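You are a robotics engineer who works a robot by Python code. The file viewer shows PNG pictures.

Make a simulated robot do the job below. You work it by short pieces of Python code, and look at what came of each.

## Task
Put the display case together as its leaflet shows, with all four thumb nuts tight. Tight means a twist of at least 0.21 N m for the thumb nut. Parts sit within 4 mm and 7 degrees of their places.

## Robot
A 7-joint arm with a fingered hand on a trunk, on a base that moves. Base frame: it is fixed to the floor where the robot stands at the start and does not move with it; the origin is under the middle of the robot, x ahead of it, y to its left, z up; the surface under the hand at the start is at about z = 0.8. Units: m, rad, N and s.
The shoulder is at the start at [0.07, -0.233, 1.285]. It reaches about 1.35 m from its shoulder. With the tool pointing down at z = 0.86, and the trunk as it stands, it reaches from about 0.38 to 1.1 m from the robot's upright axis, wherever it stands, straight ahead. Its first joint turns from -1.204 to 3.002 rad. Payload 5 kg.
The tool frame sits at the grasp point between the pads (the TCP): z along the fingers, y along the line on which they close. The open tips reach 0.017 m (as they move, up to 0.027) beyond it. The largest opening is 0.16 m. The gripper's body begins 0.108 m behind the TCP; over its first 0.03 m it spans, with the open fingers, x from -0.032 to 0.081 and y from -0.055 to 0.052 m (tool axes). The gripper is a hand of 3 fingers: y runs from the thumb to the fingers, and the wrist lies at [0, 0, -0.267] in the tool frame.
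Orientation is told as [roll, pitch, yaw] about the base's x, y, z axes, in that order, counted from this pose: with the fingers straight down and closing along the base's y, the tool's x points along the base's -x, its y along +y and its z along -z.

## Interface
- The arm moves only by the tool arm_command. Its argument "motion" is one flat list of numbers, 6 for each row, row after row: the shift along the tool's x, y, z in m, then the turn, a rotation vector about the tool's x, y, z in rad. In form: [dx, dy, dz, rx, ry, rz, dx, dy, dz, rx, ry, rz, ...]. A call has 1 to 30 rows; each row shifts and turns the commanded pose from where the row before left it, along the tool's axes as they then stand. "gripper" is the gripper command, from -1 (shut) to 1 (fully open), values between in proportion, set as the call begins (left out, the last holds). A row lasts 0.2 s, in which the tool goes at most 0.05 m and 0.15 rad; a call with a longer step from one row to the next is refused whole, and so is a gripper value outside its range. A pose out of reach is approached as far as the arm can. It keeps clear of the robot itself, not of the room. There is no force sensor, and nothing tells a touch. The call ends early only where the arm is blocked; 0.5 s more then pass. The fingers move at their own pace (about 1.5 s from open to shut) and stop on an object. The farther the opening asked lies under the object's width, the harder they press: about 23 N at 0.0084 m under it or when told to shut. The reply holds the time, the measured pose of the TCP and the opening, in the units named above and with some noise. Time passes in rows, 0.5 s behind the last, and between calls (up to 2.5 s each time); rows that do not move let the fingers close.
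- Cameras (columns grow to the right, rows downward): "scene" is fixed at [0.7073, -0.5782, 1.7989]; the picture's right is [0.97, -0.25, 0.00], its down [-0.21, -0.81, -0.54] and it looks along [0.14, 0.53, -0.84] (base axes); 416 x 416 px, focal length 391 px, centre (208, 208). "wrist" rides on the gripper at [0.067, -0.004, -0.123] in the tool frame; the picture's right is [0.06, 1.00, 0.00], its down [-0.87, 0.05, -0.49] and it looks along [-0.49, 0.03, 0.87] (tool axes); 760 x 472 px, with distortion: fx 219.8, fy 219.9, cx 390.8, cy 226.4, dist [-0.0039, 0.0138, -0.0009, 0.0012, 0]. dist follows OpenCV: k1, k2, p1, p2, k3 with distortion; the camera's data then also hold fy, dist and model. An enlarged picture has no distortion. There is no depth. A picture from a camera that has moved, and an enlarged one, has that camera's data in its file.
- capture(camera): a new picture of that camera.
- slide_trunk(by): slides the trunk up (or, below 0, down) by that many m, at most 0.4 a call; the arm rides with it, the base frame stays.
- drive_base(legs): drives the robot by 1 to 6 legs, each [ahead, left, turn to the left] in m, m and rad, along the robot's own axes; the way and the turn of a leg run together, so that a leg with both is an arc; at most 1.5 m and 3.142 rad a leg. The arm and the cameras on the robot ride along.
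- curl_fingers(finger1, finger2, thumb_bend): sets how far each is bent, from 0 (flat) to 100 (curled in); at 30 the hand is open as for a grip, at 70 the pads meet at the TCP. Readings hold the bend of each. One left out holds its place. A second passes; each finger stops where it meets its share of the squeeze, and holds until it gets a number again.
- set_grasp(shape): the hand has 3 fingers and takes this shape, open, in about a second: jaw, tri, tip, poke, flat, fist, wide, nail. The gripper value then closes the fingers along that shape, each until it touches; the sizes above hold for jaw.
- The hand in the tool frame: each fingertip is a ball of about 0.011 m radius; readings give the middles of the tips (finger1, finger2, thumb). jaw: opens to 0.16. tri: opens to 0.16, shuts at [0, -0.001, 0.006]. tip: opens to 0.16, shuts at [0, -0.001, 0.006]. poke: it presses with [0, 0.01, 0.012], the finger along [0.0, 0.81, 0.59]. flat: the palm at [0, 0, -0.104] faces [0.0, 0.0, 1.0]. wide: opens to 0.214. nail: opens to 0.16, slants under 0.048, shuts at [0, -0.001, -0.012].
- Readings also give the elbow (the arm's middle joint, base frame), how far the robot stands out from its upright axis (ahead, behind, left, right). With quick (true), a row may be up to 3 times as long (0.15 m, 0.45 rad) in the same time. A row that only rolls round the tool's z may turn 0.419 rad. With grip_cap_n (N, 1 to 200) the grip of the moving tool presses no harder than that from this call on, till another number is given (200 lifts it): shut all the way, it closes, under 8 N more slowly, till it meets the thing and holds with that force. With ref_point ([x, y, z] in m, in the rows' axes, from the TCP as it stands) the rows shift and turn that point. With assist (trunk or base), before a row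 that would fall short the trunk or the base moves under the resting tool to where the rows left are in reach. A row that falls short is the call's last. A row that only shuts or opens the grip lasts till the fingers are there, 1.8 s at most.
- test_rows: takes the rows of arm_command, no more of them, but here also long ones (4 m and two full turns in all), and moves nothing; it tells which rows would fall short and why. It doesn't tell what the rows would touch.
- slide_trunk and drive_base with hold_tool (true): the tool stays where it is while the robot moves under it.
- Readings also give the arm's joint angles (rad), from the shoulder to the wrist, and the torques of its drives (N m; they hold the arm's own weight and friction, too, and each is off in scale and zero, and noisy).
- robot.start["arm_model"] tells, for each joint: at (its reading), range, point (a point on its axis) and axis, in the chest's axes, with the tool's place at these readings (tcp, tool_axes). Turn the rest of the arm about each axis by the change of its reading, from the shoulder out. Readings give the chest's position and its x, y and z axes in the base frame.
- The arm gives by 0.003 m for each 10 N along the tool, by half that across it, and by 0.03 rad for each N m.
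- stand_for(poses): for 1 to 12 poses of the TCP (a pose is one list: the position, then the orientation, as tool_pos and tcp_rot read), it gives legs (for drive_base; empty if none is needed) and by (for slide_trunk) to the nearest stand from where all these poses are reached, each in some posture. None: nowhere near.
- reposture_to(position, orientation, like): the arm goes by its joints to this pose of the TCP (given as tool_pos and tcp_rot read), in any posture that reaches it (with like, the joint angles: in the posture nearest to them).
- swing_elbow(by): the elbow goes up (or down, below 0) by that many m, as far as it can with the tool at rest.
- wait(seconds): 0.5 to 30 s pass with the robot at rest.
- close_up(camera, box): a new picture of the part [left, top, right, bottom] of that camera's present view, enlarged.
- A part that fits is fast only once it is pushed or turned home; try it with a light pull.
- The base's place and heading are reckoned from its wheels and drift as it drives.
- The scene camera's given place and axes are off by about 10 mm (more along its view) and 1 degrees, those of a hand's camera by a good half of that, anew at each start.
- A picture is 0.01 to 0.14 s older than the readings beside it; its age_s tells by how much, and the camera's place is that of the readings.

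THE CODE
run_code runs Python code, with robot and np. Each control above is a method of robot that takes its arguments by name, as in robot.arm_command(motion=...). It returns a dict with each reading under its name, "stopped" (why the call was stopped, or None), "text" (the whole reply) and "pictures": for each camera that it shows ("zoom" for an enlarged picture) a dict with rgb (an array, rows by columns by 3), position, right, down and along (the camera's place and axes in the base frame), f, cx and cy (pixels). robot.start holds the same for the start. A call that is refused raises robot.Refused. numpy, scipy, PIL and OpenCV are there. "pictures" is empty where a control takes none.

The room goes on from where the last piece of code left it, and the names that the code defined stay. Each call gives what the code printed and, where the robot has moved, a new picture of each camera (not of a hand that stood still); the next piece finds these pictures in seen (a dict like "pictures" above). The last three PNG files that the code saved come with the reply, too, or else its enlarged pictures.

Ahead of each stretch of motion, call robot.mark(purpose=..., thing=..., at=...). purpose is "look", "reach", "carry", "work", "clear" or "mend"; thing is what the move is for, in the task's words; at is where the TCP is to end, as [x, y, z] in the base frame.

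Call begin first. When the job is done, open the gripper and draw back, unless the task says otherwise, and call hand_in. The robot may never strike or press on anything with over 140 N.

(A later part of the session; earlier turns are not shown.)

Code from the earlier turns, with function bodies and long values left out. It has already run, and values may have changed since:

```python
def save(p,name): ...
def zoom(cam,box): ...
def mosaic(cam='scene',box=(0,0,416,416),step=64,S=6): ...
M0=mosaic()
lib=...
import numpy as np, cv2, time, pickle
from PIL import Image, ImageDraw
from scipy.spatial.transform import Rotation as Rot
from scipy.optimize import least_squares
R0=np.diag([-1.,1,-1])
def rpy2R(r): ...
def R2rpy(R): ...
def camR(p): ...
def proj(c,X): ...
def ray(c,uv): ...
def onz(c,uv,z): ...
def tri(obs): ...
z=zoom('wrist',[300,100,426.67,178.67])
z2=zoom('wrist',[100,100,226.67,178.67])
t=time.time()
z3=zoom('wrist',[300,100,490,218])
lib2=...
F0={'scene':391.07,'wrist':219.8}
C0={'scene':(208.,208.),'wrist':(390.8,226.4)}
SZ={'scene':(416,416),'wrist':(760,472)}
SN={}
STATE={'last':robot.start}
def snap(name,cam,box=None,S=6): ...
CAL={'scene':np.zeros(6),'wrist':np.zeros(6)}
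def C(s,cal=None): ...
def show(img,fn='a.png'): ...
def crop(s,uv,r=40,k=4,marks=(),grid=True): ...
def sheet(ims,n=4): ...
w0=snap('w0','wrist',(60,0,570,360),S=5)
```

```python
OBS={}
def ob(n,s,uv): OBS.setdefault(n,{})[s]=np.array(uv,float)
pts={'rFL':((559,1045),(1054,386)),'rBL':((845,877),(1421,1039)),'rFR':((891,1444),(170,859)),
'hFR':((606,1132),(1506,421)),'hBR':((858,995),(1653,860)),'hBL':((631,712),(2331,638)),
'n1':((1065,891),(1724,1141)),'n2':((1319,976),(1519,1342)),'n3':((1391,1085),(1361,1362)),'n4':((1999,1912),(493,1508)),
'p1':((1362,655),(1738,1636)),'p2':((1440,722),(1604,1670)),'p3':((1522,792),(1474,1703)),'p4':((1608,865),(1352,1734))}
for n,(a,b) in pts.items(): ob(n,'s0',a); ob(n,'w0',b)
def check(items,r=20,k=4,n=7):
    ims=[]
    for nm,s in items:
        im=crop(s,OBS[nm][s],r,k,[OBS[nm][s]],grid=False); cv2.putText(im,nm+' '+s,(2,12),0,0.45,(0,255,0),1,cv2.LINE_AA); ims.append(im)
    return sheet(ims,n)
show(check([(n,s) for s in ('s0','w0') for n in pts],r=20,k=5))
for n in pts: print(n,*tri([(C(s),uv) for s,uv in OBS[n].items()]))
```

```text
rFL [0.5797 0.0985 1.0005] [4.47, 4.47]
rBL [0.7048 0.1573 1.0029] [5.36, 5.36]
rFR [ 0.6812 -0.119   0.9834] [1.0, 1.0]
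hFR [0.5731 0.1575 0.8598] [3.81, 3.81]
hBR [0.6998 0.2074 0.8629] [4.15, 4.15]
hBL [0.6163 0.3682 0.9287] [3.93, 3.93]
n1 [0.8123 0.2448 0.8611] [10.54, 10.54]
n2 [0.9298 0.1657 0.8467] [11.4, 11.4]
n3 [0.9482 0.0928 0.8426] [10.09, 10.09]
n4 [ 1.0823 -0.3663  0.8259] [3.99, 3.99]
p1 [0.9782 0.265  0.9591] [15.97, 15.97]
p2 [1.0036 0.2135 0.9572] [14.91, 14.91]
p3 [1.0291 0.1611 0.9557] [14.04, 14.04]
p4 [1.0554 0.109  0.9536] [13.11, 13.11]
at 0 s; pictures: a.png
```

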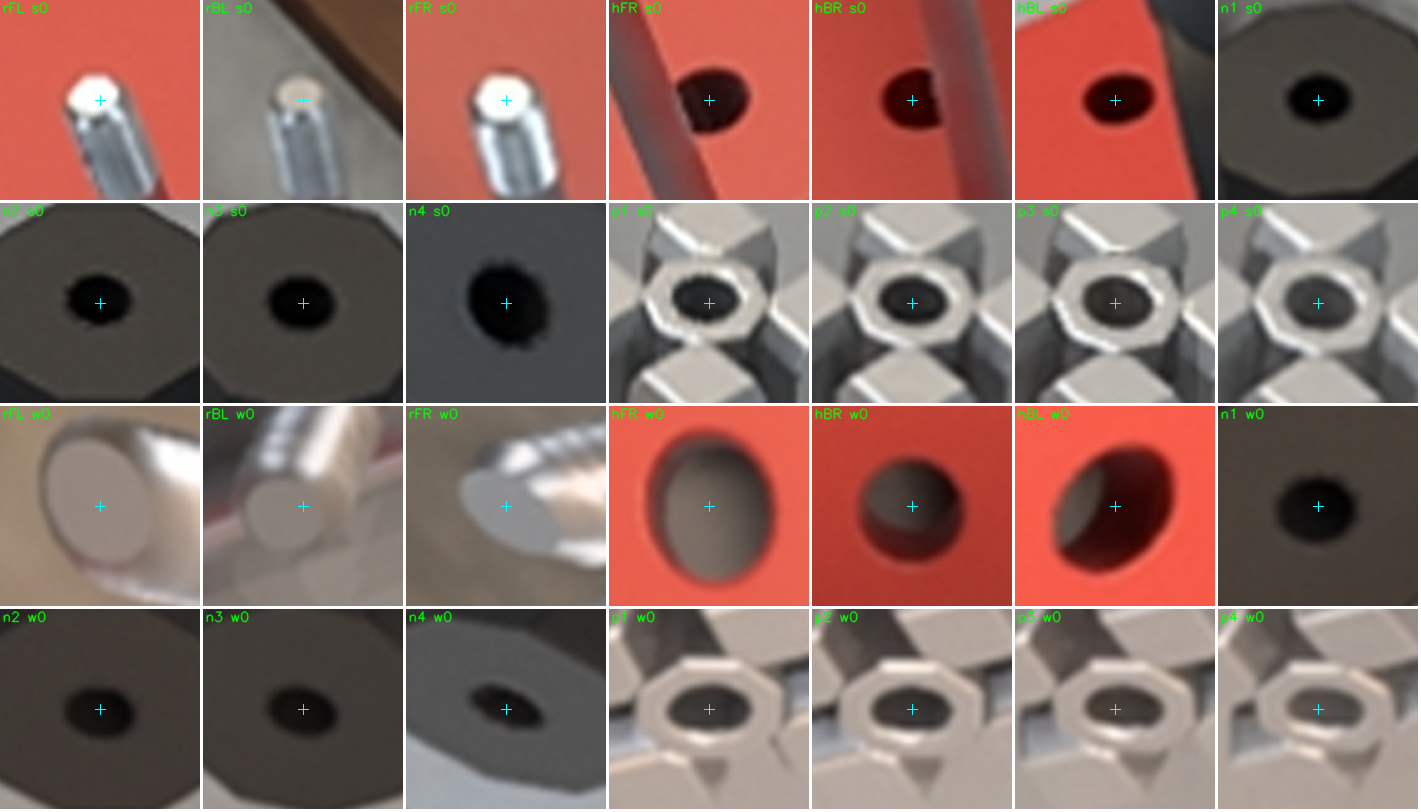

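```python
ref={'rFL':((558.0,1044.2),(1053.5,385)),'rBL':((844.3,875.5),(1416,1040.5)),'rFR':((890.5,1443.5),(170.5,860)),
'hFR':((606.3,1132),(1506.2,421.2)),'hBR':((859.5,994.7),(1653,860.8)),'hBL':((631.7,711.7),(2330.7,638.4)),
'n1':((1065,890.7),(1723.7,1141.6)),'n2':((1318.7,975.3),(1519,1342.6)),'n3':((1390.7,1085),(1361,1362.5)),'n4':((1999.4,1912.2),(493.2,1507.6)),
'p1':((1361.2,654.2),(1738,1635.8)),'p2':((1440,721.6),(1603.7,1669.8)),'p3':((1522.4,791.7),(1475.6,1702.4)),'p4':((1608.4,864.7),(1353.3,1733.8))}
for n,(a,b) in ref.items(): ob(n,'s0',a); ob(n,'w0',b)
ob('rBR','s0',(1189,1238.5)); ob('hFL','w0',(2317,96))
lib3=r'''
PT={}; CONS=[]
def BA(verbose=True,sig=0.7):
    names=[n for n in OBS if n in PT or len(OBS[n])>=2]
    for n in names:
        if n not in PT: PT[n]=tri([(C(s),uv) for s,uv in OBS[n].items()])[0]
    ws=sorted({s for n in names for s in OBS[n] if SN[s]['cam']=='wrist'})
    x0=np.concatenate([CAL['scene'],CAL['wrist']]+[SN[s].get('d',np.zeros(6)) for s in ws]+[PT[n] for n in names])
    bys={}
    for i,n in enumerate(names):
        for s,uv in OBS[n].items(): bys.setdefault(s,[]).append((i,uv))
    bys={s:(np.array([i for i,_ in l]),np.array([uv for _,uv in l])) for s,l in bys.items()}
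    def unpack(x):
        CAL['scene']=x[:6].copy();CAL['wrist']=x[6:12].copy()
        for i,s in enumerate(ws): SN[s]['d']=x[12+6*i:18+6*i].copy()
        P=x[12+6*len(ws):].reshape(-1,3)
        for i,n in enumerate(names): PT[n]=P[i].copy()
        return P
    def f(x):
        P=unpack(x); r=[]
        for s,(ii,uv) in bys.items(): r.append(((proj(C(s),P[ii])-uv)/sig).ravel())
        r.append(x[:6]/np.array([.01,.01,.02,.017,.017,.017])); r.append(x[6:12]/np.array([.005,.005,.008,.01,.01,.01]))
        for i,s in enumerate(ws): r.append(x[12+6*i:18+6*i]/(np.array(POSESIG)*SN[s].get('loose',1)))
        for c in CONS: r.append(np.atleast_1d(c(PT)).ravel())
        return np.concatenate(r)
    res=least_squares(f,x0,x_scale=0.001,loss='soft_l1',f_scale=2.0); P=unpack(res.x)
    J=res.jac; cov=np.linalg.inv(J.T@J); sd=np.sqrt(np.diag(cov))
    if verbose:
        print('cost',round(res.cost,1),'n',len(res.fun),len(x0)); print('scene',CAL['scene']*1e3,'sd',np.round(sd[:6]*1e3,1)); print('wrist',CAL['wrist']*1e3,'sd',np.round(sd[6:12]*1e3,1))
        for s,(ii,uv) in bys.items():
            e=np.linalg.norm(proj(C(s),P[ii])-uv,axis=1); print(s,'n',len(e),'rms %.2f'%np.sqrt(np.mean(e**2)),'worst',names[ii[e.argmax()]],'%.1f'%e.max(),np.round(SN[s].get('d',np.zeros(0))*1e3,1))
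    return dict(zip(names,sd[12+6*len(ws):].reshape(-1,3)))
POSESIG=[.0004]*3+[.0015]*3
def samez(ns,s=1e-4): return lambda P:np.array([(P[n][2]-P[ns[0]][2])/s for n in ns[1:]])
def rect(a,b,c,d,s=1e-4): return lambda P:np.r_[(P[a]+P[c]-P[b]-P[d])/s,(np.linalg.norm(P[a]-P[c])-np.linalg.norm(P[b]-P[d]))/s]
'''
open('lib3.py','w').write(lib3); exec(lib3)
PT['rBR']=np.array([.8,-.06,.98]); PT['hFL']=np.array([.49,.35,.83])
CONS+= [samez(['rFL','rBL','rFR','rBR']),samez(['hFR','hBR','hBL','hFL']),samez(['n1','n2','n3','n4']),samez(['p1','p2','p3','p4']),rect('rFL','rBL','rBR','rFR'),rect('hFL','hBL','hBR','hFR'),
 lambda P:np.array([np.linalg.norm(P['rFL']-P['rBL'])-np.linalg.norm(P['hFL']-P['hBL']),np.linalg.norm(P['rFL']-P['rFR'])-np.linalg.norm(P['hFL']-P['hFR'])])/2e-4]
sd=BA()
for n in PT: print(n,PT[n],np.round(sd[n]*1e3,1))
print(np.linalg.norm(PT['rFL']-PT['rBL']),np.linalg.norm(PT['rFL']-PT['rFR']))
for i in range(3):
    r=robot.capture(camera='wrist'); print(r['text'], r['pictures']['wrist']['position'],r['pictures']['wrist']['along'], list(r.keys()))
```

```text
cost 3.2 n 100 66
scene [  3.5689   1.2678   6.8092 -28.0301   8.611   -4.6818] sd [ 7.7  6.8 16.5  1.8  4.4  6.6]
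wrist [ 0.3057 -0.4608 -2.2269  0.0571 -0.2104  2.5173] sd [4.9 4.7 7.2 2.5 4.  6.7]
s0 n 15 rms 0.29 worst rBR 0.7 []
w0 n 15 rms 0.15 worst hFR 0.3 [ 0.  -0.  -0.   0.  -0.   0.1]
rBR [ 0.8224 -0.0795  0.9664] [6.2 6.1 8.2]
hFL [0.4796 0.3843 0.8031] [ 6.4  6.9 10.2]
rFL [0.5803 0.0831 0.9664] [5.3 4.7 8.2]
rBL [0.716  0.1469 0.9664] [5.5 4.7 8.2]
rFR [ 0.6867 -0.1433  0.9664] [5.4 6.6 8.2]
hFR [0.5722 0.1519 0.8031] [ 5.4  4.7 10.2]
hBR [0.7115 0.2075 0.8031] [ 5.6  5.  10.2]
hBL [0.6189 0.4398 0.8031] [ 6.1  7.5 10.2]
n1 [0.8307 0.2454 0.8094] [ 6.6  5.4 10.1]
n2 [0.9486 0.1567 0.8094] [ 7.9  5.4 10.1]
n3 [0.9658 0.0793 0.8094] [ 8.   5.5 10.1]
n4 [ 1.095  -0.3909  0.8094] [10.1 11.2 10.1]
p1 [0.9947 0.2595 0.9312] [8.6 6.  8.6]
p2 [1.0202 0.2052 0.9312] [8.9 5.8 8.6]
p3 [1.0458 0.1509 0.9312] [9.2 5.7 8.6]
p4 [1.0715 0.0966 0.9312] [9.5 5.9 8.6]
0.14998073379565277 0.2501741074671582
taken [0.5961 0.2001 1.2214] [ 0.4904  0.0305 -0.8709] ['stopped', 'text', 'taken', 'pictures']
taken [0.5961 0.2001 1.2214] [ 0.4904  0.0305 -0.8709] ['stopped', 'text', 'taken', 'pictures']
taken [0.5961 0.2001 1.2214] [ 0.4904  0.0305 -0.8709] ['stopped', 'text', 'taken', 'pictures']
at 0 s; pictures: none, as the robot has not moved
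```

```python
def caseframe():
    global O,U,V,TH
    O=(PT['rFL']+PT['rBL']+PT['rFR']+PT['rBR'])/4
    u=PT['rFR']+PT['rBR']-PT['rFL']-PT['rBL']; u[2]=0; U=u/np.linalg.norm(u); V=np.array([-U[1],U[0],0]); TH=np.arctan2(V[1],V[0]); O=O*[1,1,0]
caseframe(); print(O,U,V,np.degrees(TH))
def cf(X): X=np.asarray(X)-O; return np.stack([X@U,X@V,X[...,2]],-1)
def wf(u,v,z): return O+u*U+v*V+np.array([0,0,z])
def T2(n,a,b,s1='s0',s2='w0'):
    X,e=tri([(C(s1),a),(C(s2),b)]); print(n,np.round(cf(X)*1e3,1),e); return X
sc=lambda x,y:(x+500,y+900); sb=lambda x,y:(x+300,y+300); sp=lambda x,y:(x+1100,y+500); sl=lambda x,y:(x+1450,y+700)
wa=lambda x,y:(x,y+250); wb=lambda x,y:(x+1350,y)
T2('plate FL',sc(88,327),wa(1303,101));T2('plate BL',sc(393,137),wa(1547,645));T2('plate FR',sc(426,741),wa(607,464))
T2('Lrail fo',sc(143,290),wa(1333,213));T2('Lrail fi',sc(167,318),wa(1272,246));T2('Lrail bi',sc(378,190),wa(1448,597));T2('Lrail bo',sc(352,163),wa(1499,580))
T2('Frail ri',sc(432,655),wa(712,511));T2('Frail ro',sc(398,681),wa(672,444));T2('Frail li',sc(165,333),wa(1257,240))
T2('div f',sc(297,481),wa(972,384));T2('div b',sc(513,340),wa(1187,718))
T2('frame FR',sb(298,872),wb(89,382));T2('frame BR',sb(606,704),wb(277,913));T2('frame win FR',sb(327,778),wb(257,478));T2('frame win BR',sb(495,685),wb(346,774))
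T2('frame win FL',sb(157,540),wb(883,236));T2('frame win BL',sb(316,458),wb(902,590))
T2('bar f r',sb(246,664),wb(529,376));T2('bar f l',sb(229,641),wb(584,354));T2('bar b r',sb(411,581),wb(589,693));T2('bar b l',sb(393,559),wb(637,677))
T2('sign R',sb(594,484),wb(515,1043));T2('sign L',sb(437,327),wb(956,887));T2('sign Rb',sb(603,553),wb(490,984))
T2('front R top',sb(716,421),wb(463,1273));T2('front R bot',sb(730,573),wb(427,1106))
T2('side1 R top',sb(738,317),wb(643,1342));T2('side2 R top',sb(817,274),wb(675,1441));T2('back R top',sb(953,279),wb(580,1562));T2('back R bot',sb(951,441),wb(527,1362))
T2('stand FR',sb(598,610),wb(433,936));T2('stand FL',sb(416,421),wb(890,768))
T2('pstand FL',sp(182,321),wb(409,1356));T2('pstand FR',sp(480,588),wa(1343,1232))
T2('leaf corner',sl(44,548),wa(1176,1128))
for n in PT: print(n,np.round(cf(PT[n])*1e3,1))
```

```text
[0.7014 0.0018 0.    ] [ 0.4255 -0.905   0.    ] [0.905  0.4255 0.    ] 25.181331438023268
plate FL [-141.4  -91.3  812.3] [0.27, 0.27]
plate BL [-140.6   90.9  814. ] [0.22, 0.22]
plate FR [140.1 -89.9 813.6] [0.96, 0.96]
Lrail fo [-137.   -60.9  821. ] [0.59, 0.59]
Lrail fi [-114.9  -60.4  822. ] [0.27, 0.27]
Lrail bi [-114.8   62.   818.8] [2.02, 2.02]
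Lrail bo [-135.6   61.9  820.8] [0.95, 0.95]
Frail ri [111.5 -64.  820.9] [0.13, 0.13]
Frail ro [110.4 -84.7 818. ] [2.02, 2.02]
Frail li [-110.5  -64.6  818.2] [0.28, 0.28]
div f [ -0.4 -62.4 821.4] [0.92, 0.92]
div b [  0.3  64.  819.4] [0.44, 0.44]
frame FR [-174.8  -69.5  800.6] [1.29, 1.29]
frame BR [-164.   113.4  799.2] [0.02, 0.02]
frame win FR [-214.6  -26.5  800.9] [0.19, 0.19]
frame win BR [-208.5   73.2  803.2] [0.66, 0.66]
frame win FL [-416.2  -13.5  796.8] [1.23, 1.23]
frame win BL [-408.6   86.5  801. ] [0.09, 0.09]
bar f r [-305.9  -20.2  800.6] [0.14, 0.14]
bar f l [-323.1  -19.5  802.8] [0.07, 0.07]
bar b r [-300.1   79.4  799.2] [0.16, 0.16]
bar b l [-316.8   79.6  802.5] [0.13, 0.13]
sign R [-234.1  165.7  872.9] [0.12, 0.12]
sign L [-384.   166.3  870.6] [0.22, 0.22]
sign Rb [-233.5  163.9  820.9] [0.35, 0.35]
front R top [-191.9  218.   919.5] [0.67, 0.67]
front R bot [-192.   216.4  802.9] [0.12, 0.12]
side1 R top [-242.   269.4  921.4] [0.37, 0.37]
side2 R top [-242.1  321.6  920.6] [0.55, 0.55]
back R top [-192.2  373.2  921.9] [0.27, 0.27]
back R bot [-192.   373.4  801.3] [0.06, 0.06]
stand FR [-218.7  146.2  799.4] [0.7, 0.7]
stand FL [-397.3  146.   800.7] [0.0, 0.0]
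pstand FL [-137.7  351.1  797.2] [0.12, 0.12]
pstand FR [100.6 352.1 797.8] [0.92, 0.92]
leaf corner [142.9 254.  796.7] [0.97, 0.97]
rBR [125.1  75.  966.4]
hFL [-440.5  -38.   803.1]
rFL [-125.1  -75.   966.4]
rBL [-125.1   75.   966.4]
rFR [125.1 -75.  966.4]
hFR [-190.8  -53.   803.1]
hBR [-181.8   96.7  803.1]
hBL [-431.4  111.7  803.1]
n1 [-165.4  220.7  809.4]
n2 [-34.9 289.7 809.4]
n3 [ 42.4 272.3 809.4]
n4 [522.9 189.1 809.4]
p1 [-108.3  375.1  931.2]
p2 [-48.4 375.  931.2]
p3 [ 11.7 375.1 931.2]
p4 [ 71.7 375.3 931.2]
at 0 s; pictures: none, as the robot has not moved
```

```python
lib4=r'''
def plane_img(s,P0,A,B,ar,br,res=0.5,grid=True,step=None,marks=(),lines=()):
    """image of plane P0+a*A+b*B (mm ranges); a right, b up"""
    if isinstance(s,str): s=SN[s]
    a=np.arange(ar[0],ar[1]+1e-9,res); b=np.arange(br[1],br[0]-1e-9,-res)
    X=P0+a[None,:,None]*1e-3*A+b[:,None,None]*1e-3*B
    uv=proj(C(s),X).astype(np.float32)
    im=cv2.remap(s['img'],uv[...,0],uv[...,1],cv2.INTER_CUBIC)
    px=lambda p:((p[0]-ar[0])/res,(br[1]-p[1])/res)
    if grid:
        st=step or (50 if res>=0.5 else 20 if res>=0.2 else 10 if res>=0.1 else 5)
        for t in np.arange(np.ceil(ar[0]/st)*st,ar[1]+1e-6,st):
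            x=int(round((t-ar[0])/res)); cv2.line(im,(x,0),(x,7),(0,255,0),1); cv2.putText(im,'%d'%t,(x-12,18),0,0.36,(0,255,0),1,cv2.LINE_AA)
        for t in np.arange(np.ceil(br[0]/st)*st,br[1]+1e-6,st):
            y=int(round((br[1]-t)/res)); cv2.line(im,(0,y),(7,y),(0,255,0),1); cv2.putText(im,'%d'%t,(9,y+4),0,0.36,(0,255,0),1,cv2.LINE_AA)
    for m in marks:
        x,y=px(m); cv2.drawMarker(im,(int(round(x)),int(round(y))),(0,255,255),cv2.MARKER_CROSS,11,1)
    for l in lines:
        cv2.polylines(im,[np.int32(np.round(np.array([px(p) for p in l])*16))],False,(0,255,255),1,cv2.LINE_AA,4)
    return im
def ortho(s,z,ur,vr,res=0.5,**k): return plane_img(s,O+np.array([0,0,z*1e-3]),U,V,ur,vr,res,**k)
def box2(u,v,w,h,a=0):
    c,s=np.cos(np.radians(a)),np.sin(np.radians(a))
    return [(u+c*x*w/2-s*y*h/2,v+s*x*w/2+c*y*h/2) for x,y in [(-1,-1),(1,-1),(1,1),(-1,1),(-1,-1)]]
'''
open('lib4.py','w').write(lib4); exec(lib4)
show(ortho('s0',795,(-500,650),(-150,500),0.8),'a.png')
show(sheet([ortho(s,815,(-160,300),(-110,270),0.5) for s in ('s0','w0')],2),'b.png')
```

```text
at 0 s; pictures: a.png, b.png
```

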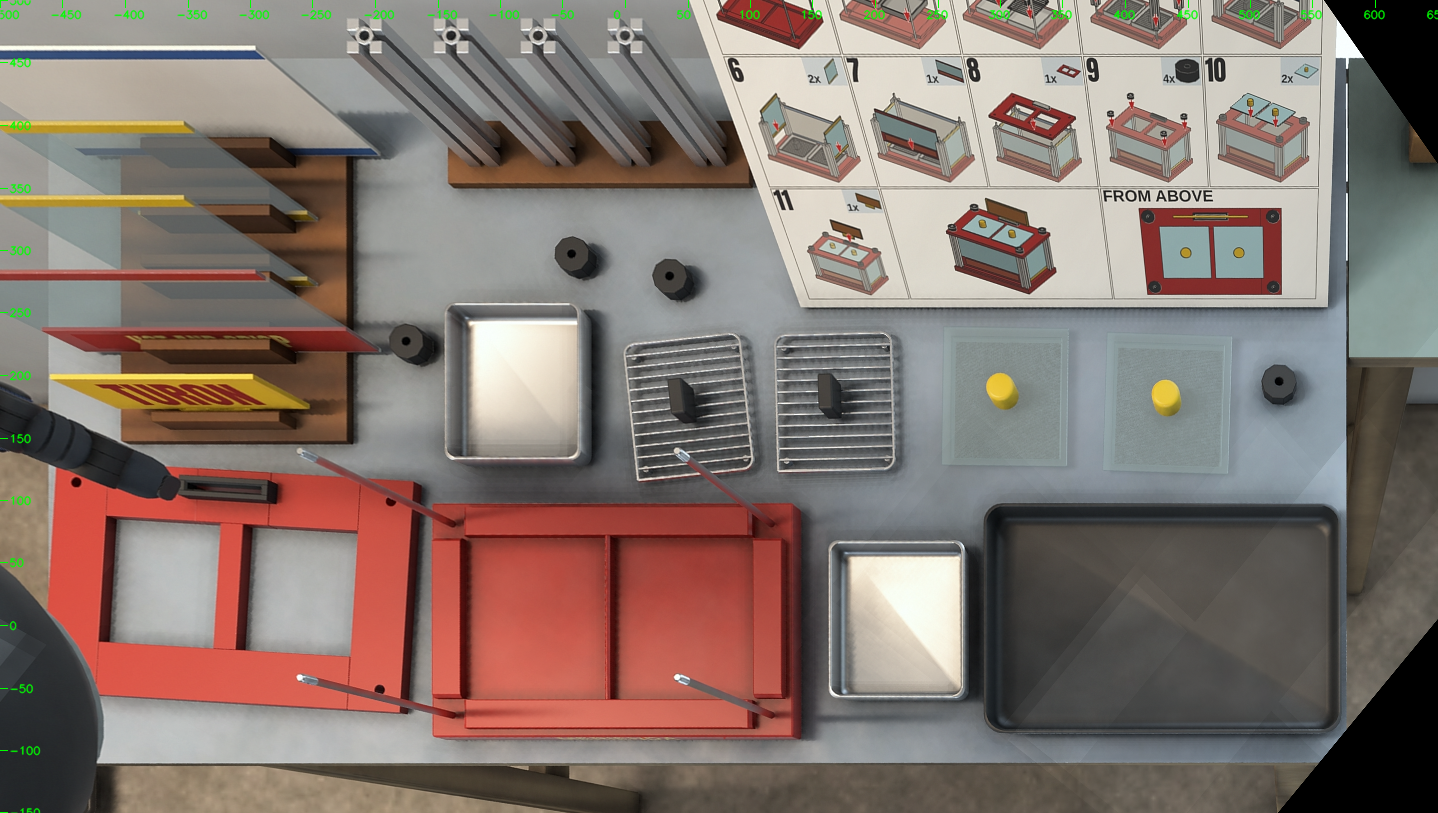

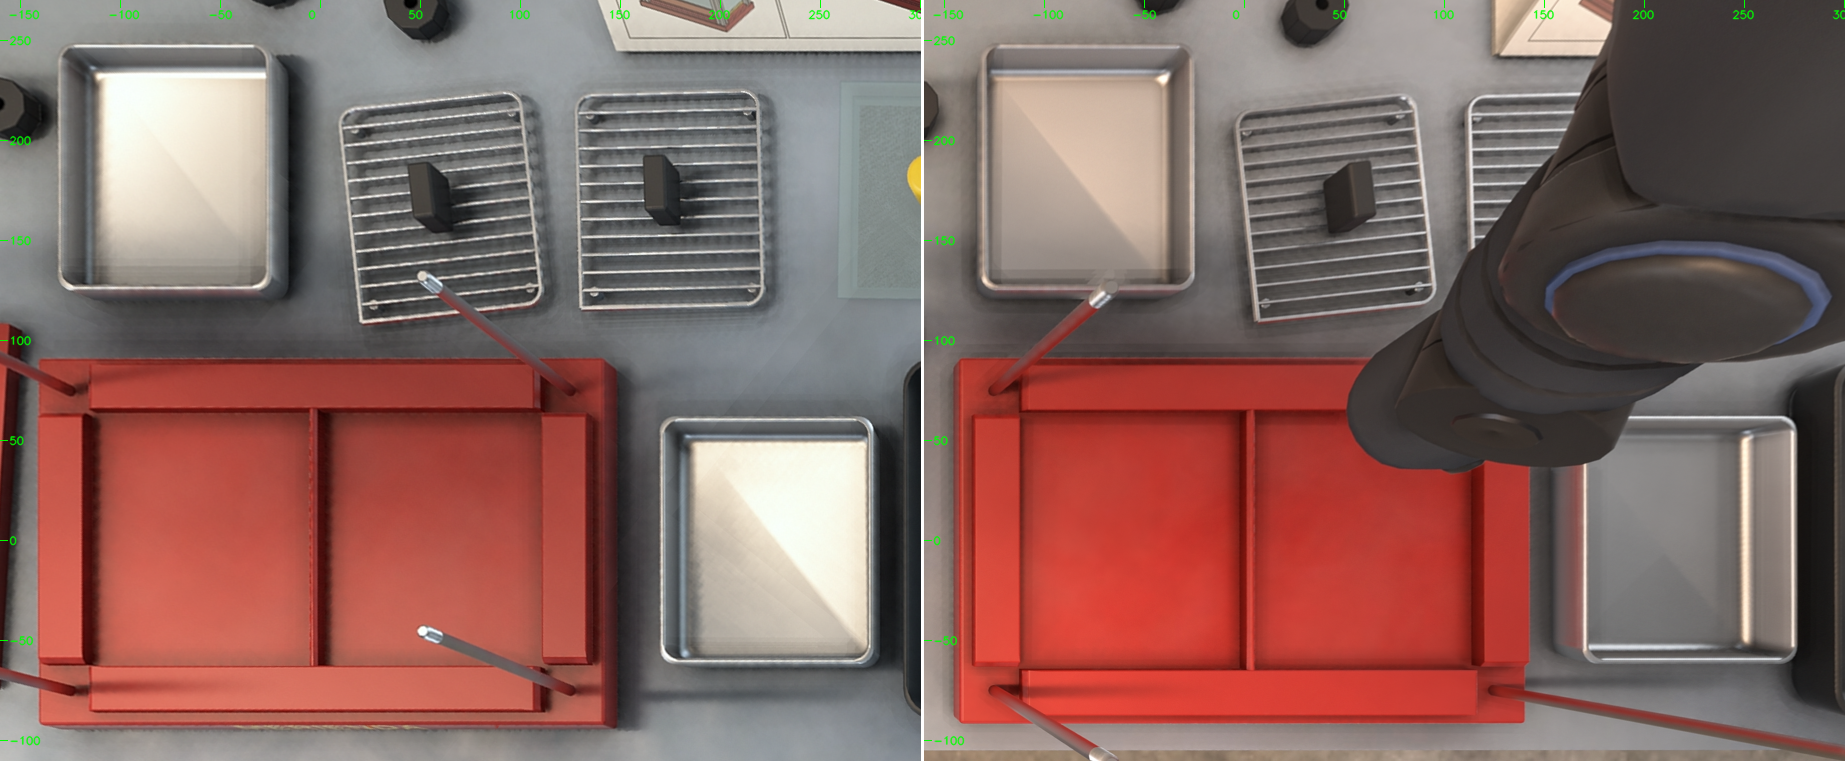

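```python
print('wall',cf(onz(C('w0'),np.array([wb(1070,757),wb(1195,717)],float),0.0))*1e3)
print('leg foot',cf(onz(C('s0'),np.array([[660,1530],[686,1510]],float),0.0))*1e3,'robot',cf([0,0,0])*1e3)
def P6(u,v,z,a): return [float(x) for x in wf(u*1e-3,v*1e-3,z*1e-3)]+[0,0,float(TH+np.radians(a))]
keys=[P6(-309,373,905,-90),P6(-309,373,1060,-90),P6(72,375,915,-90),P6(-108,375,1100,-90),P6(523,189,800,0),P6(445,180,810,0),P6(-125,-75,1110,-90),P6(125,-75,1110,-90),P6(-311,30,800,0),P6(223,0,810,-90)]
r=robot.stand_for(poses=keys); print(r['text'])
for k in keys: print(np.round(k,3),robot.stand_for(poses=[k])['text'])
import inspect; print([m for m in dir(robot) if not m.startswith('_')])
```

```text
wall [[ -904.6741   505.6201     0.    ]
 [-1029.2651   511.5911     0.    ]]
leg foot [[-401.6906  -79.6042    0.    ]
 [-403.5158  -53.0507    0.    ]] robot [-296.7579 -635.4871    0.    ]
legs: [[0.225, 0.075, 0.0]]
by: -0.1
[ 0.907  0.44   0.905  0.     0.    -1.131] legs: [[0.225, 0.075, 0.0]]
by: 0.0
[ 0.907  0.44   1.06   0.     0.    -1.131] legs: [[0.15, 0.15, 0.0]]
by: 0.0
[ 1.071  0.096  0.915  0.     0.    -1.131] legs: [[0.225, 0.0, 0.0]]
by: 0.0
[ 0.995  0.259  1.1    0.     0.    -1.131] legs: [[0.15, 0.15, 0.0]]
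by: 0.0
[ 1.095 -0.391  0.8    0.     0.     0.439] legs: [[0.225, 0.0, 0.0]]
by: 0.0
[ 1.054 -0.324  0.81   0.     0.     0.439] legs: [[0.15, 0.0, 0.0]]
by: 0.0
[ 0.58   0.083  1.11   0.     0.    -1.131] legs: []
by: 0.0
[ 0.687 -0.143  1.11   0.     0.    -1.131] legs: []
by: 0.0
[0.596 0.296 0.8   0.    0.    0.439] legs: []
by: 0.0
[ 0.796 -0.2    0.81   0.     0.    -1.131] legs: []
by: 0.0
['Refused', 'start']
at 0 s; pictures: scene, wrist
```

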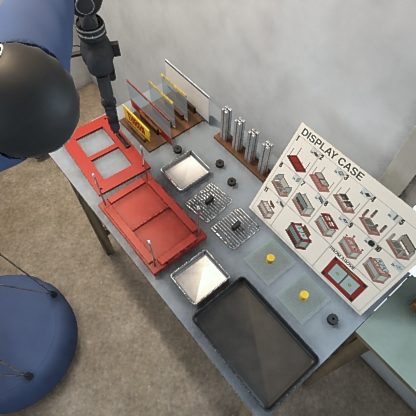

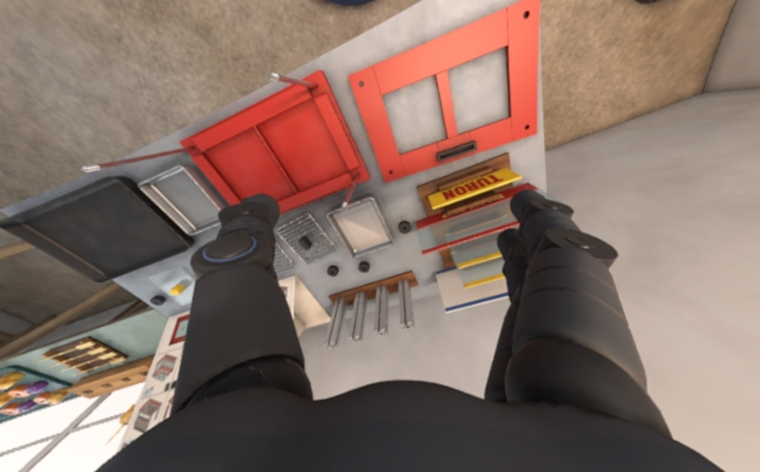

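```python
AM=robot.start['arm_model']
q0=np.array(AM['at']); AX=np.array(AM['axis']); AX/=np.linalg.norm(AX,axis=1)[:,None]; AP=np.array(AM['point']); RG=np.array(AM['range'])
def FK(q):
    R=np.eye(3);t=np.zeros(3);pts=[];axs=[]
    for i in range(7):
        pts.append(R@AP[i]+t);axs.append(R@AX[i])
        Ri=Rot.from_rotvec(AX[i]*(q[i]-q0[i])).as_matrix(); ti=AP[i]-Ri@AP[i]
        t=R@ti+t; R=R@Ri
    return R@np.array(AM['tcp'])+t,R@np.array(AM['tool_axes']).T,np.array(pts),np.array(axs)
print(FK(q0)[0],FK(q0)[1])
def IK(p,R,qi,m=0.0):
    def f(q):
        pp,RR,_,_=FK(q); return np.r_[(pp-p)*10,Rot.from_matrix(RR@R.T).as_rotvec(),1e-3*(q-qi)]
    r=least_squares(f,np.clip(qi,RG[:,0]+m+1e-3,RG[:,1]-m-1e-3),bounds=(RG[:,0]+m,RG[:,1]-m))
    return r.x,np.linalg.norm(r.fun[:6])
for dz in (0,-0.1,0.1):
  for z in (0.8,0.9,1.0,1.1):
    out=[]
    for d in (0.35,0.4,0.45,0.9,0.95,1.0,1.05):
        q,e=IK(np.array([0.064+d,-0.232,z-1.285-dz]),R0,np.array([1.5,0.3,-1.5,1.2,-1.2,0.5,0.5]),0.03); out.append('%.2f:%s'%(d,'ok' if e<5e-3 else '--'))
    print(dz,z,out)
def rows_between(p0,Ra,p1,Rb,n):
    rv=Rot.from_matrix(Ra.T@Rb).as_rotvec()/n; rows=[];R=Ra
    for i in range(n):
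        rows+=list(R.T@(p1-p0)/n)+list(rv); R=R@Rot.from_rotvec(rv).as_matrix()
    return [float(x) for x in rows]
def testpath(ps,shift=(0,0,0)):
    p=np.array(STATE['last']['tool_pos']);R=rpy2R(STATE['last']['tcp_rot']);rows=[]
    for k in ps:
        p1=np.array(k[:3])-shift;R1=rpy2R(k[3:]); rows+=rows_between(p,R,p1,R1,1);p,R=p1,R1
    return robot.test_rows(motion=rows)
r=testpath([P6(-77,186,1000,-90),P6(-77,186,805,-90),P6(72,375,1000,-90),P6(72,375,915,-90)],(0.13,0.03,0)); print(r)
```

```text
[ 0.6526  0.207  -0.1804] [[-1.      0.0002  0.0084]
 [ 0.0001  1.     -0.0017]
 [-0.0084 -0.0017 -1.    ]]
0 0.8 ['0.35:--', '0.40:ok', '0.45:ok', '0.90:ok', '0.95:ok', '1.00:ok', '1.05:--']
0 0.9 ['0.35:--', '0.40:--', '0.45:ok', '0.90:ok', '0.95:ok', '1.00:ok', '1.05:--']
0 1.0 ['0.35:--', '0.40:--', '0.45:ok', '0.90:ok', '0.95:ok', '1.00:ok', '1.05:--']
0 1.1 ['0.35:--', '0.40:--', '0.45:ok', '0.90:ok', '0.95:ok', '1.00:--', '1.05:--']
-0.1 0.8 ['0.35:--', '0.40:--', '0.45:ok', '0.90:ok', '0.95:ok', '1.00:ok', '1.05:--']
-0.1 0.9 ['0.35:--', '0.40:--', '0.45:ok', '0.90:ok', '0.95:ok', '1.00:ok', '1.05:--']
-0.1 1.0 ['0.35:--', '0.40:--', '0.45:ok', '0.90:ok', '0.95:ok', '1.00:--', '1.05:--']
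-0.1 1.1 ['0.35:--', '0.40:ok', '0.45:ok', '0.90:ok', '0.95:ok', '1.00:--', '1.05:--']
0.1 0.8 ['0.35:ok', '0.40:ok', '0.45:ok', '0.90:ok', '0.95:ok', '1.00:--', '1.05:--']
0.1 0.9 ['0.35:--', '0.40:ok', '0.45:ok', '0.90:ok', '0.95:ok', '1.00:ok', '1.05:--']
0.1 1.0 ['0.35:--', '0.40:--', '0.45:ok', '0.90:ok', '0.95:ok', '1.00:ok', '1.05:--']
0.1 1.1 ['0.35:--', '0.40:--', '0.45:ok', '0.90:ok', '0.95:ok', '1.00:ok', '1.05:--']
{'stopped': None, 'text': 'every row is in reach\nfingertips at the last pose, as now bent (base frame): [[1.016, 0.12, 0.91], [1.029, 0.093, 0.91], [0.858, 0.029, 0.912]]', 'every row is in reach': '', 'fingertips at the last pose, as now bent (base frame)': [[1.016, 0.12, 0.91], [1.029, 0.093, 0.91], [0.858, 0.029, 0.912]], 'pictures': {}}
at 0 s; pictures: scene, wrist
```

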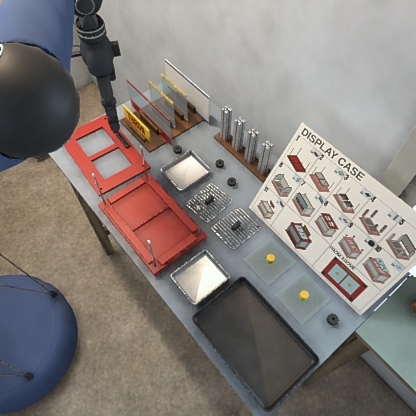

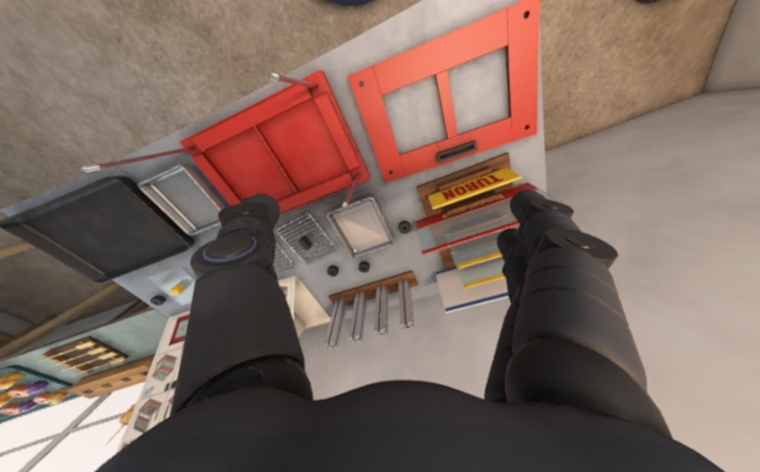

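```python
seqs={'panA':[P6(-77,186,1000,-90),P6(-77,186,805,-90),P6(-77,186,1020,-90),P6(-58,0,1020,-90),P6(-58,0,825,-90),P6(-58,0,1020,-90),P6(223,0,1020,-90),P6(223,0,805,-90)],
'posts':[P6(72,375,1000,-90),P6(72,375,915,-90),P6(72,375,1120,-90),P6(125,-75,1120,-90),P6(125,-75,930,-90),P6(125,-75,1020,-90),P6(-108,375,1000,-90),P6(-108,375,915,-90),P6(-108,375,1120,-90),P6(-125,-75,1120,-90),P6(-125,-75,930,-90)],
'back':[P6(-309,373,1000,-90),P6(-309,373,905,-90),P6(-309,373,1100,-90),P6(0,75,1100,-90),P6(0,75,930,-90),P6(-309,270,1000,-90),P6(-309,270,905,-90),P6(-309,270,1100,-90),P6(125,0,1100,0),P6(125,0,930,0)],
'n4':[P6(523,189,900,0),P6(523,189,800,0),P6(523,189,1020,0),P6(125,-75,1020,0),P6(125,-75,960,0),P6(-311,30,1000,0),P6(-311,30,800,0)]}
for sh in [(0.11,0.07,0),(0.13,0.07,0),(0.13,0.03,0)]:
    for n,s in seqs.items():
        try: print(sh,n,testpath(s,sh)['text'].split('fingertips')[0][:400])
        except robot.Refused as e: print(n,e)
```

```text
(0.11, 0.07, 0) panA every row is in reach

(0.11, 0.07, 0) posts would fall short: row 10, 11 (row 10: joint 5, 7 at its end (1 is at the shoulder); short by 0.057 m and 0.0 rad; the last pose is in reach with the trunk moved by 0.15 m; with assist the robot looks for a place from which the rows are in reach)

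(0.11, 0.07, 0) back every row is in reach

(0.11, 0.07, 0) n4 every row is in reach

(0.13, 0.07, 0) panA every row is in reach

(0.13, 0.07, 0) posts would fall short: row 10, 11 (row 10: joint 5, 7 at its end (1 is at the shoulder); short by 0.082 m and 0.0 rad; another posture of the arm reaches the last pose; with assist the robot looks for a place from which the rows are in reach)

(0.13, 0.07, 0) back every row is in reach

(0.13, 0.07, 0) n4 every row is in reach

(0.13, 0.03, 0) panA every row is in reach

(0.13, 0.03, 0) posts would fall short: row 10, 11 (row 10: joint 5, 7 at its end (1 is at the shoulder); short by 0.092 m and 0.0 rad; another posture of the arm reaches the last pose; with assist the robot looks for a place from which the rows are in reach)

(0.13, 0.03, 0) back would fall short: row 1, 2, 3 (row 1: joint 2, 5 at its end (1 is at the shoulder); short by 0.013 m and 0.052 rad; another posture of the arm reaches the last pose; with assist the robot looks for a place from which the rows are in reach)

(0.13, 0.03, 0) n4 every row is in reach
at 0 s; pictures: scene, wrist
```

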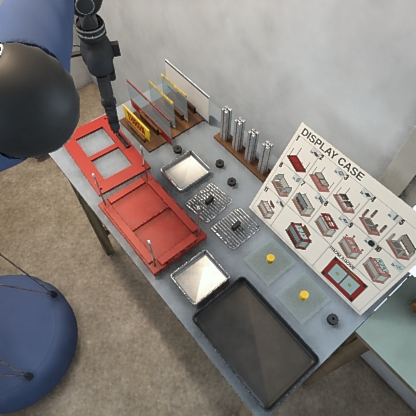

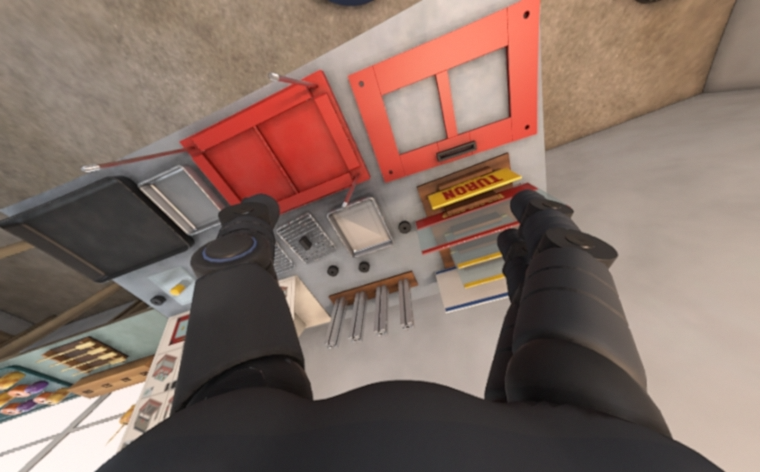

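```python
def mk(a):
  return {'panA':[P6(-77,186,1000,a),P6(-77,186,805,a),P6(-77,186,1020,a),P6(-58,0,1020,a),P6(-58,0,825,a),P6(-58,0,1020,a),P6(223,0,1020,a),P6(223,0,805,a)],
'posts':[P6(72,375,1000,a),P6(72,375,915,a),P6(72,375,1120,a),P6(125,-75,1120,a),P6(125,-75,930,a),P6(125,-75,1020,a),P6(-108,375,1000,a),P6(-108,375,915,a),P6(-108,375,1120,a),P6(-125,-75,1120,a),P6(-125,-75,930,a)],
'back':[P6(-309,373,1000,a),P6(-309,373,905,a),P6(-309,373,1100,a),P6(0,75,1100,a),P6(0,75,930,a),P6(-309,270,1000,a),P6(-309,270,905,a),P6(-309,270,1100,a),P6(125,0,1100,0),P6(125,0,930,0),P6(-309,218,1100,a),P6(0,-75,1100,a),P6(0,-75,930,a)],
'n4':[P6(523,189,900,0),P6(523,189,800,0),P6(523,189,1020,0),P6(125,-75,1020,0),P6(125,-75,960,0),P6(-125,-75,960,0),P6(-311,30,1000,0),P6(-311,30,800,0)]}
for a in (90,-90):
  for sh in [(0.11,0.07,0),(0.11,0.07,0.1),(0.09,0.09,0),(0.09,0.09,0.1),(0.1,0.08,0.05)]:
    o=[]
    for n,s in mk(a).items():
        try:
            t=testpath(s,sh)['text'].split('fingertips')[0].strip(); o.append(n+':'+('ok' if t.startswith('every') else t[17:].split(' and ')[0].replace('(1 is at the shoulder)','')))
        except robot.Refused as e: o.append(n+str(e))
    print(a,sh,o)
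```

```text
90 (0.11, 0.07, 0) ['panA:ok', 'posts:ok', 'back:ok', 'n4:ok']
90 (0.11, 0.07, 0.1) ['panA:ok', 'posts:ok', 'back:ok', 'n4:ok']
90 (0.09, 0.09, 0) ['panA:ok', 'posts:ok', 'back:ok', 'n4:ok']
90 (0.09, 0.09, 0.1) ['panA:ok', 'posts:ok', 'back:ok', 'n4:ok']
90 (0.1, 0.08, 0.05) ['panA:ok', 'posts:ok', 'back:ok', 'n4:ok']
-90 (0.11, 0.07, 0) ['panA:ok', 'posts: row 10, 11 (row 10: joint 5, 7 at its end ; short by 0.057 m', 'back:ok', 'n4:ok']
-90 (0.11, 0.07, 0.1) ['panA:ok', 'posts: row 10, 11 (row 10: joint 5, 7 at its end ; short by 0.066 m', 'back:ok', 'n4:ok']
-90 (0.09, 0.09, 0) ['panA:ok', 'posts: row 10, 11 (row 10: joint 5, 7 at its end ; short by 0.026 m', 'back:ok', 'n4:ok']
-90 (0.09, 0.09, 0.1) ['panA:ok', 'posts: row 10, 11 (row 10: joint 5, 7 at its end ; short by 0.031 m', 'back:ok', 'n4:ok']
-90 (0.1, 0.08, 0.05) ['panA:ok', 'posts: row 10, 11 (row 10: joint 5, 7 at its end ; short by 0.05 m', 'back:ok', 'n4:ok']
at 0 s; pictures: scene, wrist
```

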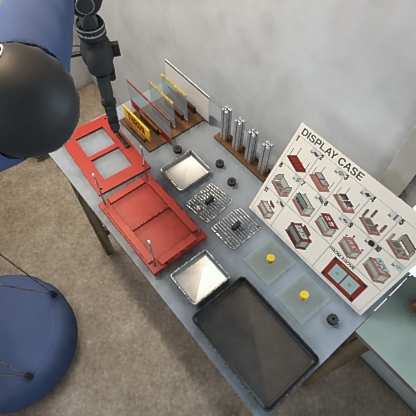

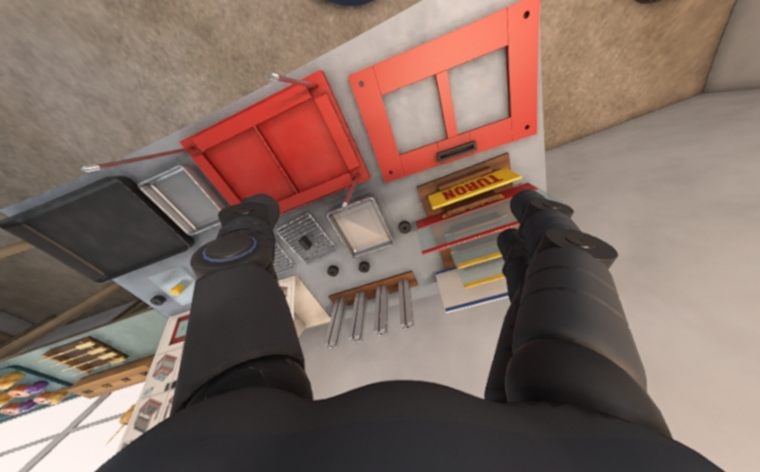

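```python
def sphere_outline(c,X,r,n=40):
    d=X-c['pos'];L=np.linalg.norm(d);d=d/L;a=np.cross(d,[0.3,0.5,0.8]);a/=np.linalg.norm(a);b=np.cross(d,a)
    t=np.linspace(0,2*np.pi,n); rr=r*np.sqrt(1-(r/L)**2)
    return proj(c,X-d*r*r/L+rr*(np.cos(t)[:,None]*a+np.sin(t)[:,None]*b))
def drawl(im,uv,col=(0,255,255),closed=False): cv2.polylines(im,[np.int32(np.round(np.asarray(uv)*16))],closed,col,1,cv2.LINE_AA,4)
s=SN['w0']; Rt=rpy2R(s['rpy']); im=s['img'].copy(); im=np.uint8(255*(im/255.)**0.6)
tips=np.array([[0.015,0.091,0.006],[-0.015,0.091,0.006],[0,-0.092,0.005]])
for t in tips: drawl(im,sphere_outline(C(s),s['tcp']+Rt@t,0.011))
im2=np.uint8(255*(M0/255.)**0.6)
for t in tips: drawl(im2,sphere_outline(C('s0'),s['tcp']+Rt@t,0.011))
show(sheet([im[900:1350,780:1230],im[900:1350,2100:2550],im2[400:850,450:900]],3))
def onplane(c,uv,P0,N):
    d=ray(c,uv); t=((P0-c['pos'])@N)/(d@N); return c['pos']+d*np.asarray(t)[...,None]
print('board top-left',cf(onplane(C('s0'),np.array(sl(363,34),float),wf(.143,0,0),U))*1e3)
print('cam in tool',Rt.T@(s['pos0']-s['tcp']),Rt.T@s['R0'])
```

```text
board top-left [ 143.      401.1153 1060.5193]
cam in tool [ 0.067  -0.0031 -0.1235] [[ 0.0634 -0.8682 -0.4922]
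 [ 0.998   0.0558  0.0301]
 [ 0.0013 -0.4931  0.87  ]]
at 0 s; pictures: a.png
```

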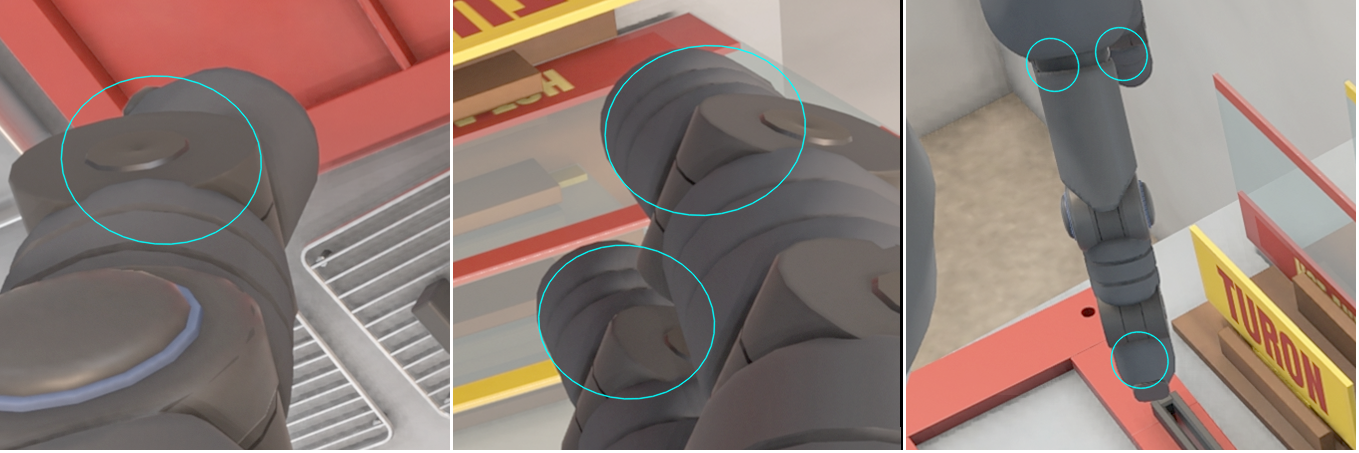

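```python
lib5=r'''
LOG=[]
def rec(r):
    if 'tool_pos' in r:
        STATE['last']=r; LOG.append({k:v for k,v in r.items() if k not in('pictures',)})
    if r.get('stopped'): print('STOPPED:',r['stopped'])
    return r
def meas(): r=STATE['last']; return np.array(r['tool_pos'],float),rpy2R(r['tcp_rot'])
def yawR(a,tu=0,tv=0):
    """a: deg relative to case; tu,tv small tilts (rad) about U and V"""
    return Rot.from_rotvec(tu*U+tv*V).as_matrix()@rpy2R([0,0,TH+np.radians(a)])
def W(u,v,z): return wf(u*1e-3,v*1e-3,z*1e-3)
def stat(tag=''):
    r=STATE['last'];p,R=meas(); e=(p-CMD['p']); er=Rot.from_matrix(R@CMD['R'].T).as_rotvec(); rp=np.array(r['tcp_rot'])
    zt=R[:,2]
    print(tag,'t%.1f'%r['t'],'tcp',np.round(cf(p)*1e3,1),'a %.2f'%np.degrees((rp[2]-TH+np.pi)%(2*np.pi)-np.pi),'zdir(u,v)',np.round([zt@U*1e3,zt@V*1e3],1),'| err',np.round([e@U*1e3,e@V*1e3,e[2]*1e3],1),np.round([er@U*1e3,er@V*1e3,er[2]*1e3],1),'| w %.1f'%(r['gripper_width']*1e3),'q',np.round(r['joint angles'],2))
def plan(wps,v=0.22,w=0.7,blend=0.04,acc=0.5,p=None,R=None,vend=0.0):
    """wps: list of (p,R[,vmax]); rounded polyline, trapezoid timing; returns poses each 0.2 s"""
    p=CMD['p'] if p is None else p; R=CMD['R'] if R is None else R
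    P=[p];RV=[np.zeros(3)];VM=[];Rp=R
    for k in wps:
        Rk=Rp if k[1] is None else k[1]
        P.append(np.array(k[0],float)); RV.append(RV[-1]+Rot.from_matrix(Rk@Rp.T).as_rotvec()); Rp=Rk; VM.append(k[2] if len(k)>2 else v)
    X=np.c_[np.array(P),np.array(RV)]
    n=len(X)-1; L=[max(np.linalg.norm(X[i+1,:3]-X[i,:3]),np.linalg.norm(X[i+1,3:]-X[i,3:])*0.1,1e-9) for i in range(n)]
    bl=[0]+[min(blend if np.isscalar(blend) else blend[i-1],L[i-1]*.5,L[i]*.5) for i in range(1,n)]+[0]
    D=[X[0]];VV=[VM[0]]
    for i in range(n):
        a=X[i]+(X[i+1]-X[i])*bl[i]/L[i]; b=X[i+1]-(X[i+1]-X[i])*bl[i+1]/L[i]
        for t in np.linspace(0,1,60)[1:]: D.append(a+(b-a)*t);VV.append(VM[i])
        if i<n-1 and bl[i+1]>0:
            c=X[i+1]+(X[i+2]-X[i+1])*bl[i+1]/L[i+1]
            for t in np.linspace(0,1,30)[1:]: D.append((1-t)**2*b+2*t*(1-t)*X[i+1]+t*t*c);VV.append(VM[i]*(1-t)+VM[i+1]*t)
    D=np.array(D);VV=np.array(VV); dp=np.linalg.norm(np.diff(D[:,:3],axis=0),axis=1); dr=np.linalg.norm(np.diff(D[:,3:],axis=0),axis=1)
    ds=np.maximum(np.maximum(dp,dr*0.1),1e-12); vm=ds/np.maximum(np.maximum(dp/VV[1:],dr/w),1e-12)
    vm=np.where(ds<1e-10,1.0,vm)
    vs=np.minimum(np.r_[0,vm],np.r_[vm,vend])
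    for i in range(len(ds)): vs[i+1]=min(vs[i+1],np.sqrt(vs[i]**2+2*acc*ds[i]))
    for i in range(len(ds)-1,-1,-1): vs[i]=min(vs[i],np.sqrt(vs[i+1]**2+2*acc*ds[i]))
    T=np.r_[0,np.cumsum(2*ds/np.maximum(vs[1:]+vs[:-1],1e-6))]
    N=max(1,int(np.ceil(T[-1]/0.2))); ts=np.linspace(0,T[-1],N+1)[1:]
    out=[]
    for t in ts:
        x=np.array([np.interp(t,T,D[:,j]) for j in range(6)]); out.append((x[:3],Rot.from_rotvec(x[3:]).as_matrix()@R))
    out[-1]=(P[-1],Rp)
    return out
def torows(poses,p=None,R=None):
    p=CMD['p'] if p is None else p; R=CMD['R'] if R is None else R; rows=[]
    for p1,R1 in poses:
        rows.append(np.r_[R.T@(p1-p),Rot.from_matrix(R.T@R1).as_rotvec()]); p,R=p1,R1
    return np.array(rows)
def send(poses,test=True,**kw):
    for i in range(0,len(poses),30):
        ch=poses[i:i+30]; m=[float(x) for x in torows(ch).ravel()]
        if test:
            t=robot.test_rows(motion=m)['text']
            if not t.startswith('every'): raise RuntimeError(t)
        r=rec(robot.arm_command(motion=m,**(kw if i==0 else {})))
        CMD['p'],CMD['R']=ch[-1][0].copy(),ch[-1][1].copy()
        LOG[-1]['cmd']=(CMD['p'].copy(),CMD['R'].copy())
        if r.get('stopped'): raise RuntimeError(r['text'])
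    return r
def go(wps,v=0.22,w=0.7,blend=0.04,acc=0.5,tag='',**kw):
    r=send(plan(wps,v,w,blend,acc),**kw); stat(tag); return r
def grip(g,cap=None,rows=1):
    kw={} if cap is None else dict(grip_cap_n=cap)
    r=rec(robot.arm_command(motion=[0.]*6*rows,gripper=float(g),**kw)); stat('grip'); print('  tips',np.round(np.array(r['fingertips'])*1e3,1).tolist(),r['bend']); return r
def gw(mm): return float(mm/80.-1)
def mark(purpose,thing,p): robot.mark(purpose=purpose,thing=thing,at=[round(float(x),4) for x in p])
'''
open('lib5.py','w').write(lib5); exec(lib5)
mark('reach','first pan',W(-77,186,802))
r=rec(robot.drive_base(legs=[[0.10,0.08,0.0]])); print(r['text'])
```

```text
t: 1.9
tool_pos: [0.7619, 0.2853, 1.098]
tcp_rot: [0.003, 0.002, -0.001]
gripper_width: 0.1601
shape: jaw
bend: [30.0, 30.0, 30.0]
fingertips: [[0.0144, 0.0902, 0.006], [-0.0146, 0.0897, 0.0064], [-0.0003, -0.0917, 0.005]]
joint angles: [1.967, 0.042, -1.691, 1.674, -1.426, 0.38, 1.635]
joint torques: [51.47, 5.79, 26.21, -12.65, -0.21, -0.43, -0.37]
elbow: [0.691, -0.1386, 1.4971]
trunk travel left (down, up): [-0.675, 0.265]
robot x, y, heading: [0.0988, 0.0816, 0.002]
stands out: [0.715, 0.28, 0.307, 0.313]
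chest position: [0.1055, 0.0804, 1.2846]
chest axes: [[1.0, 0.0, -0.0049], [0.0, 1.0, 0.001], [0.0049, -0.001, 1.0]]
at 2 s; pictures: scene, wrist
```

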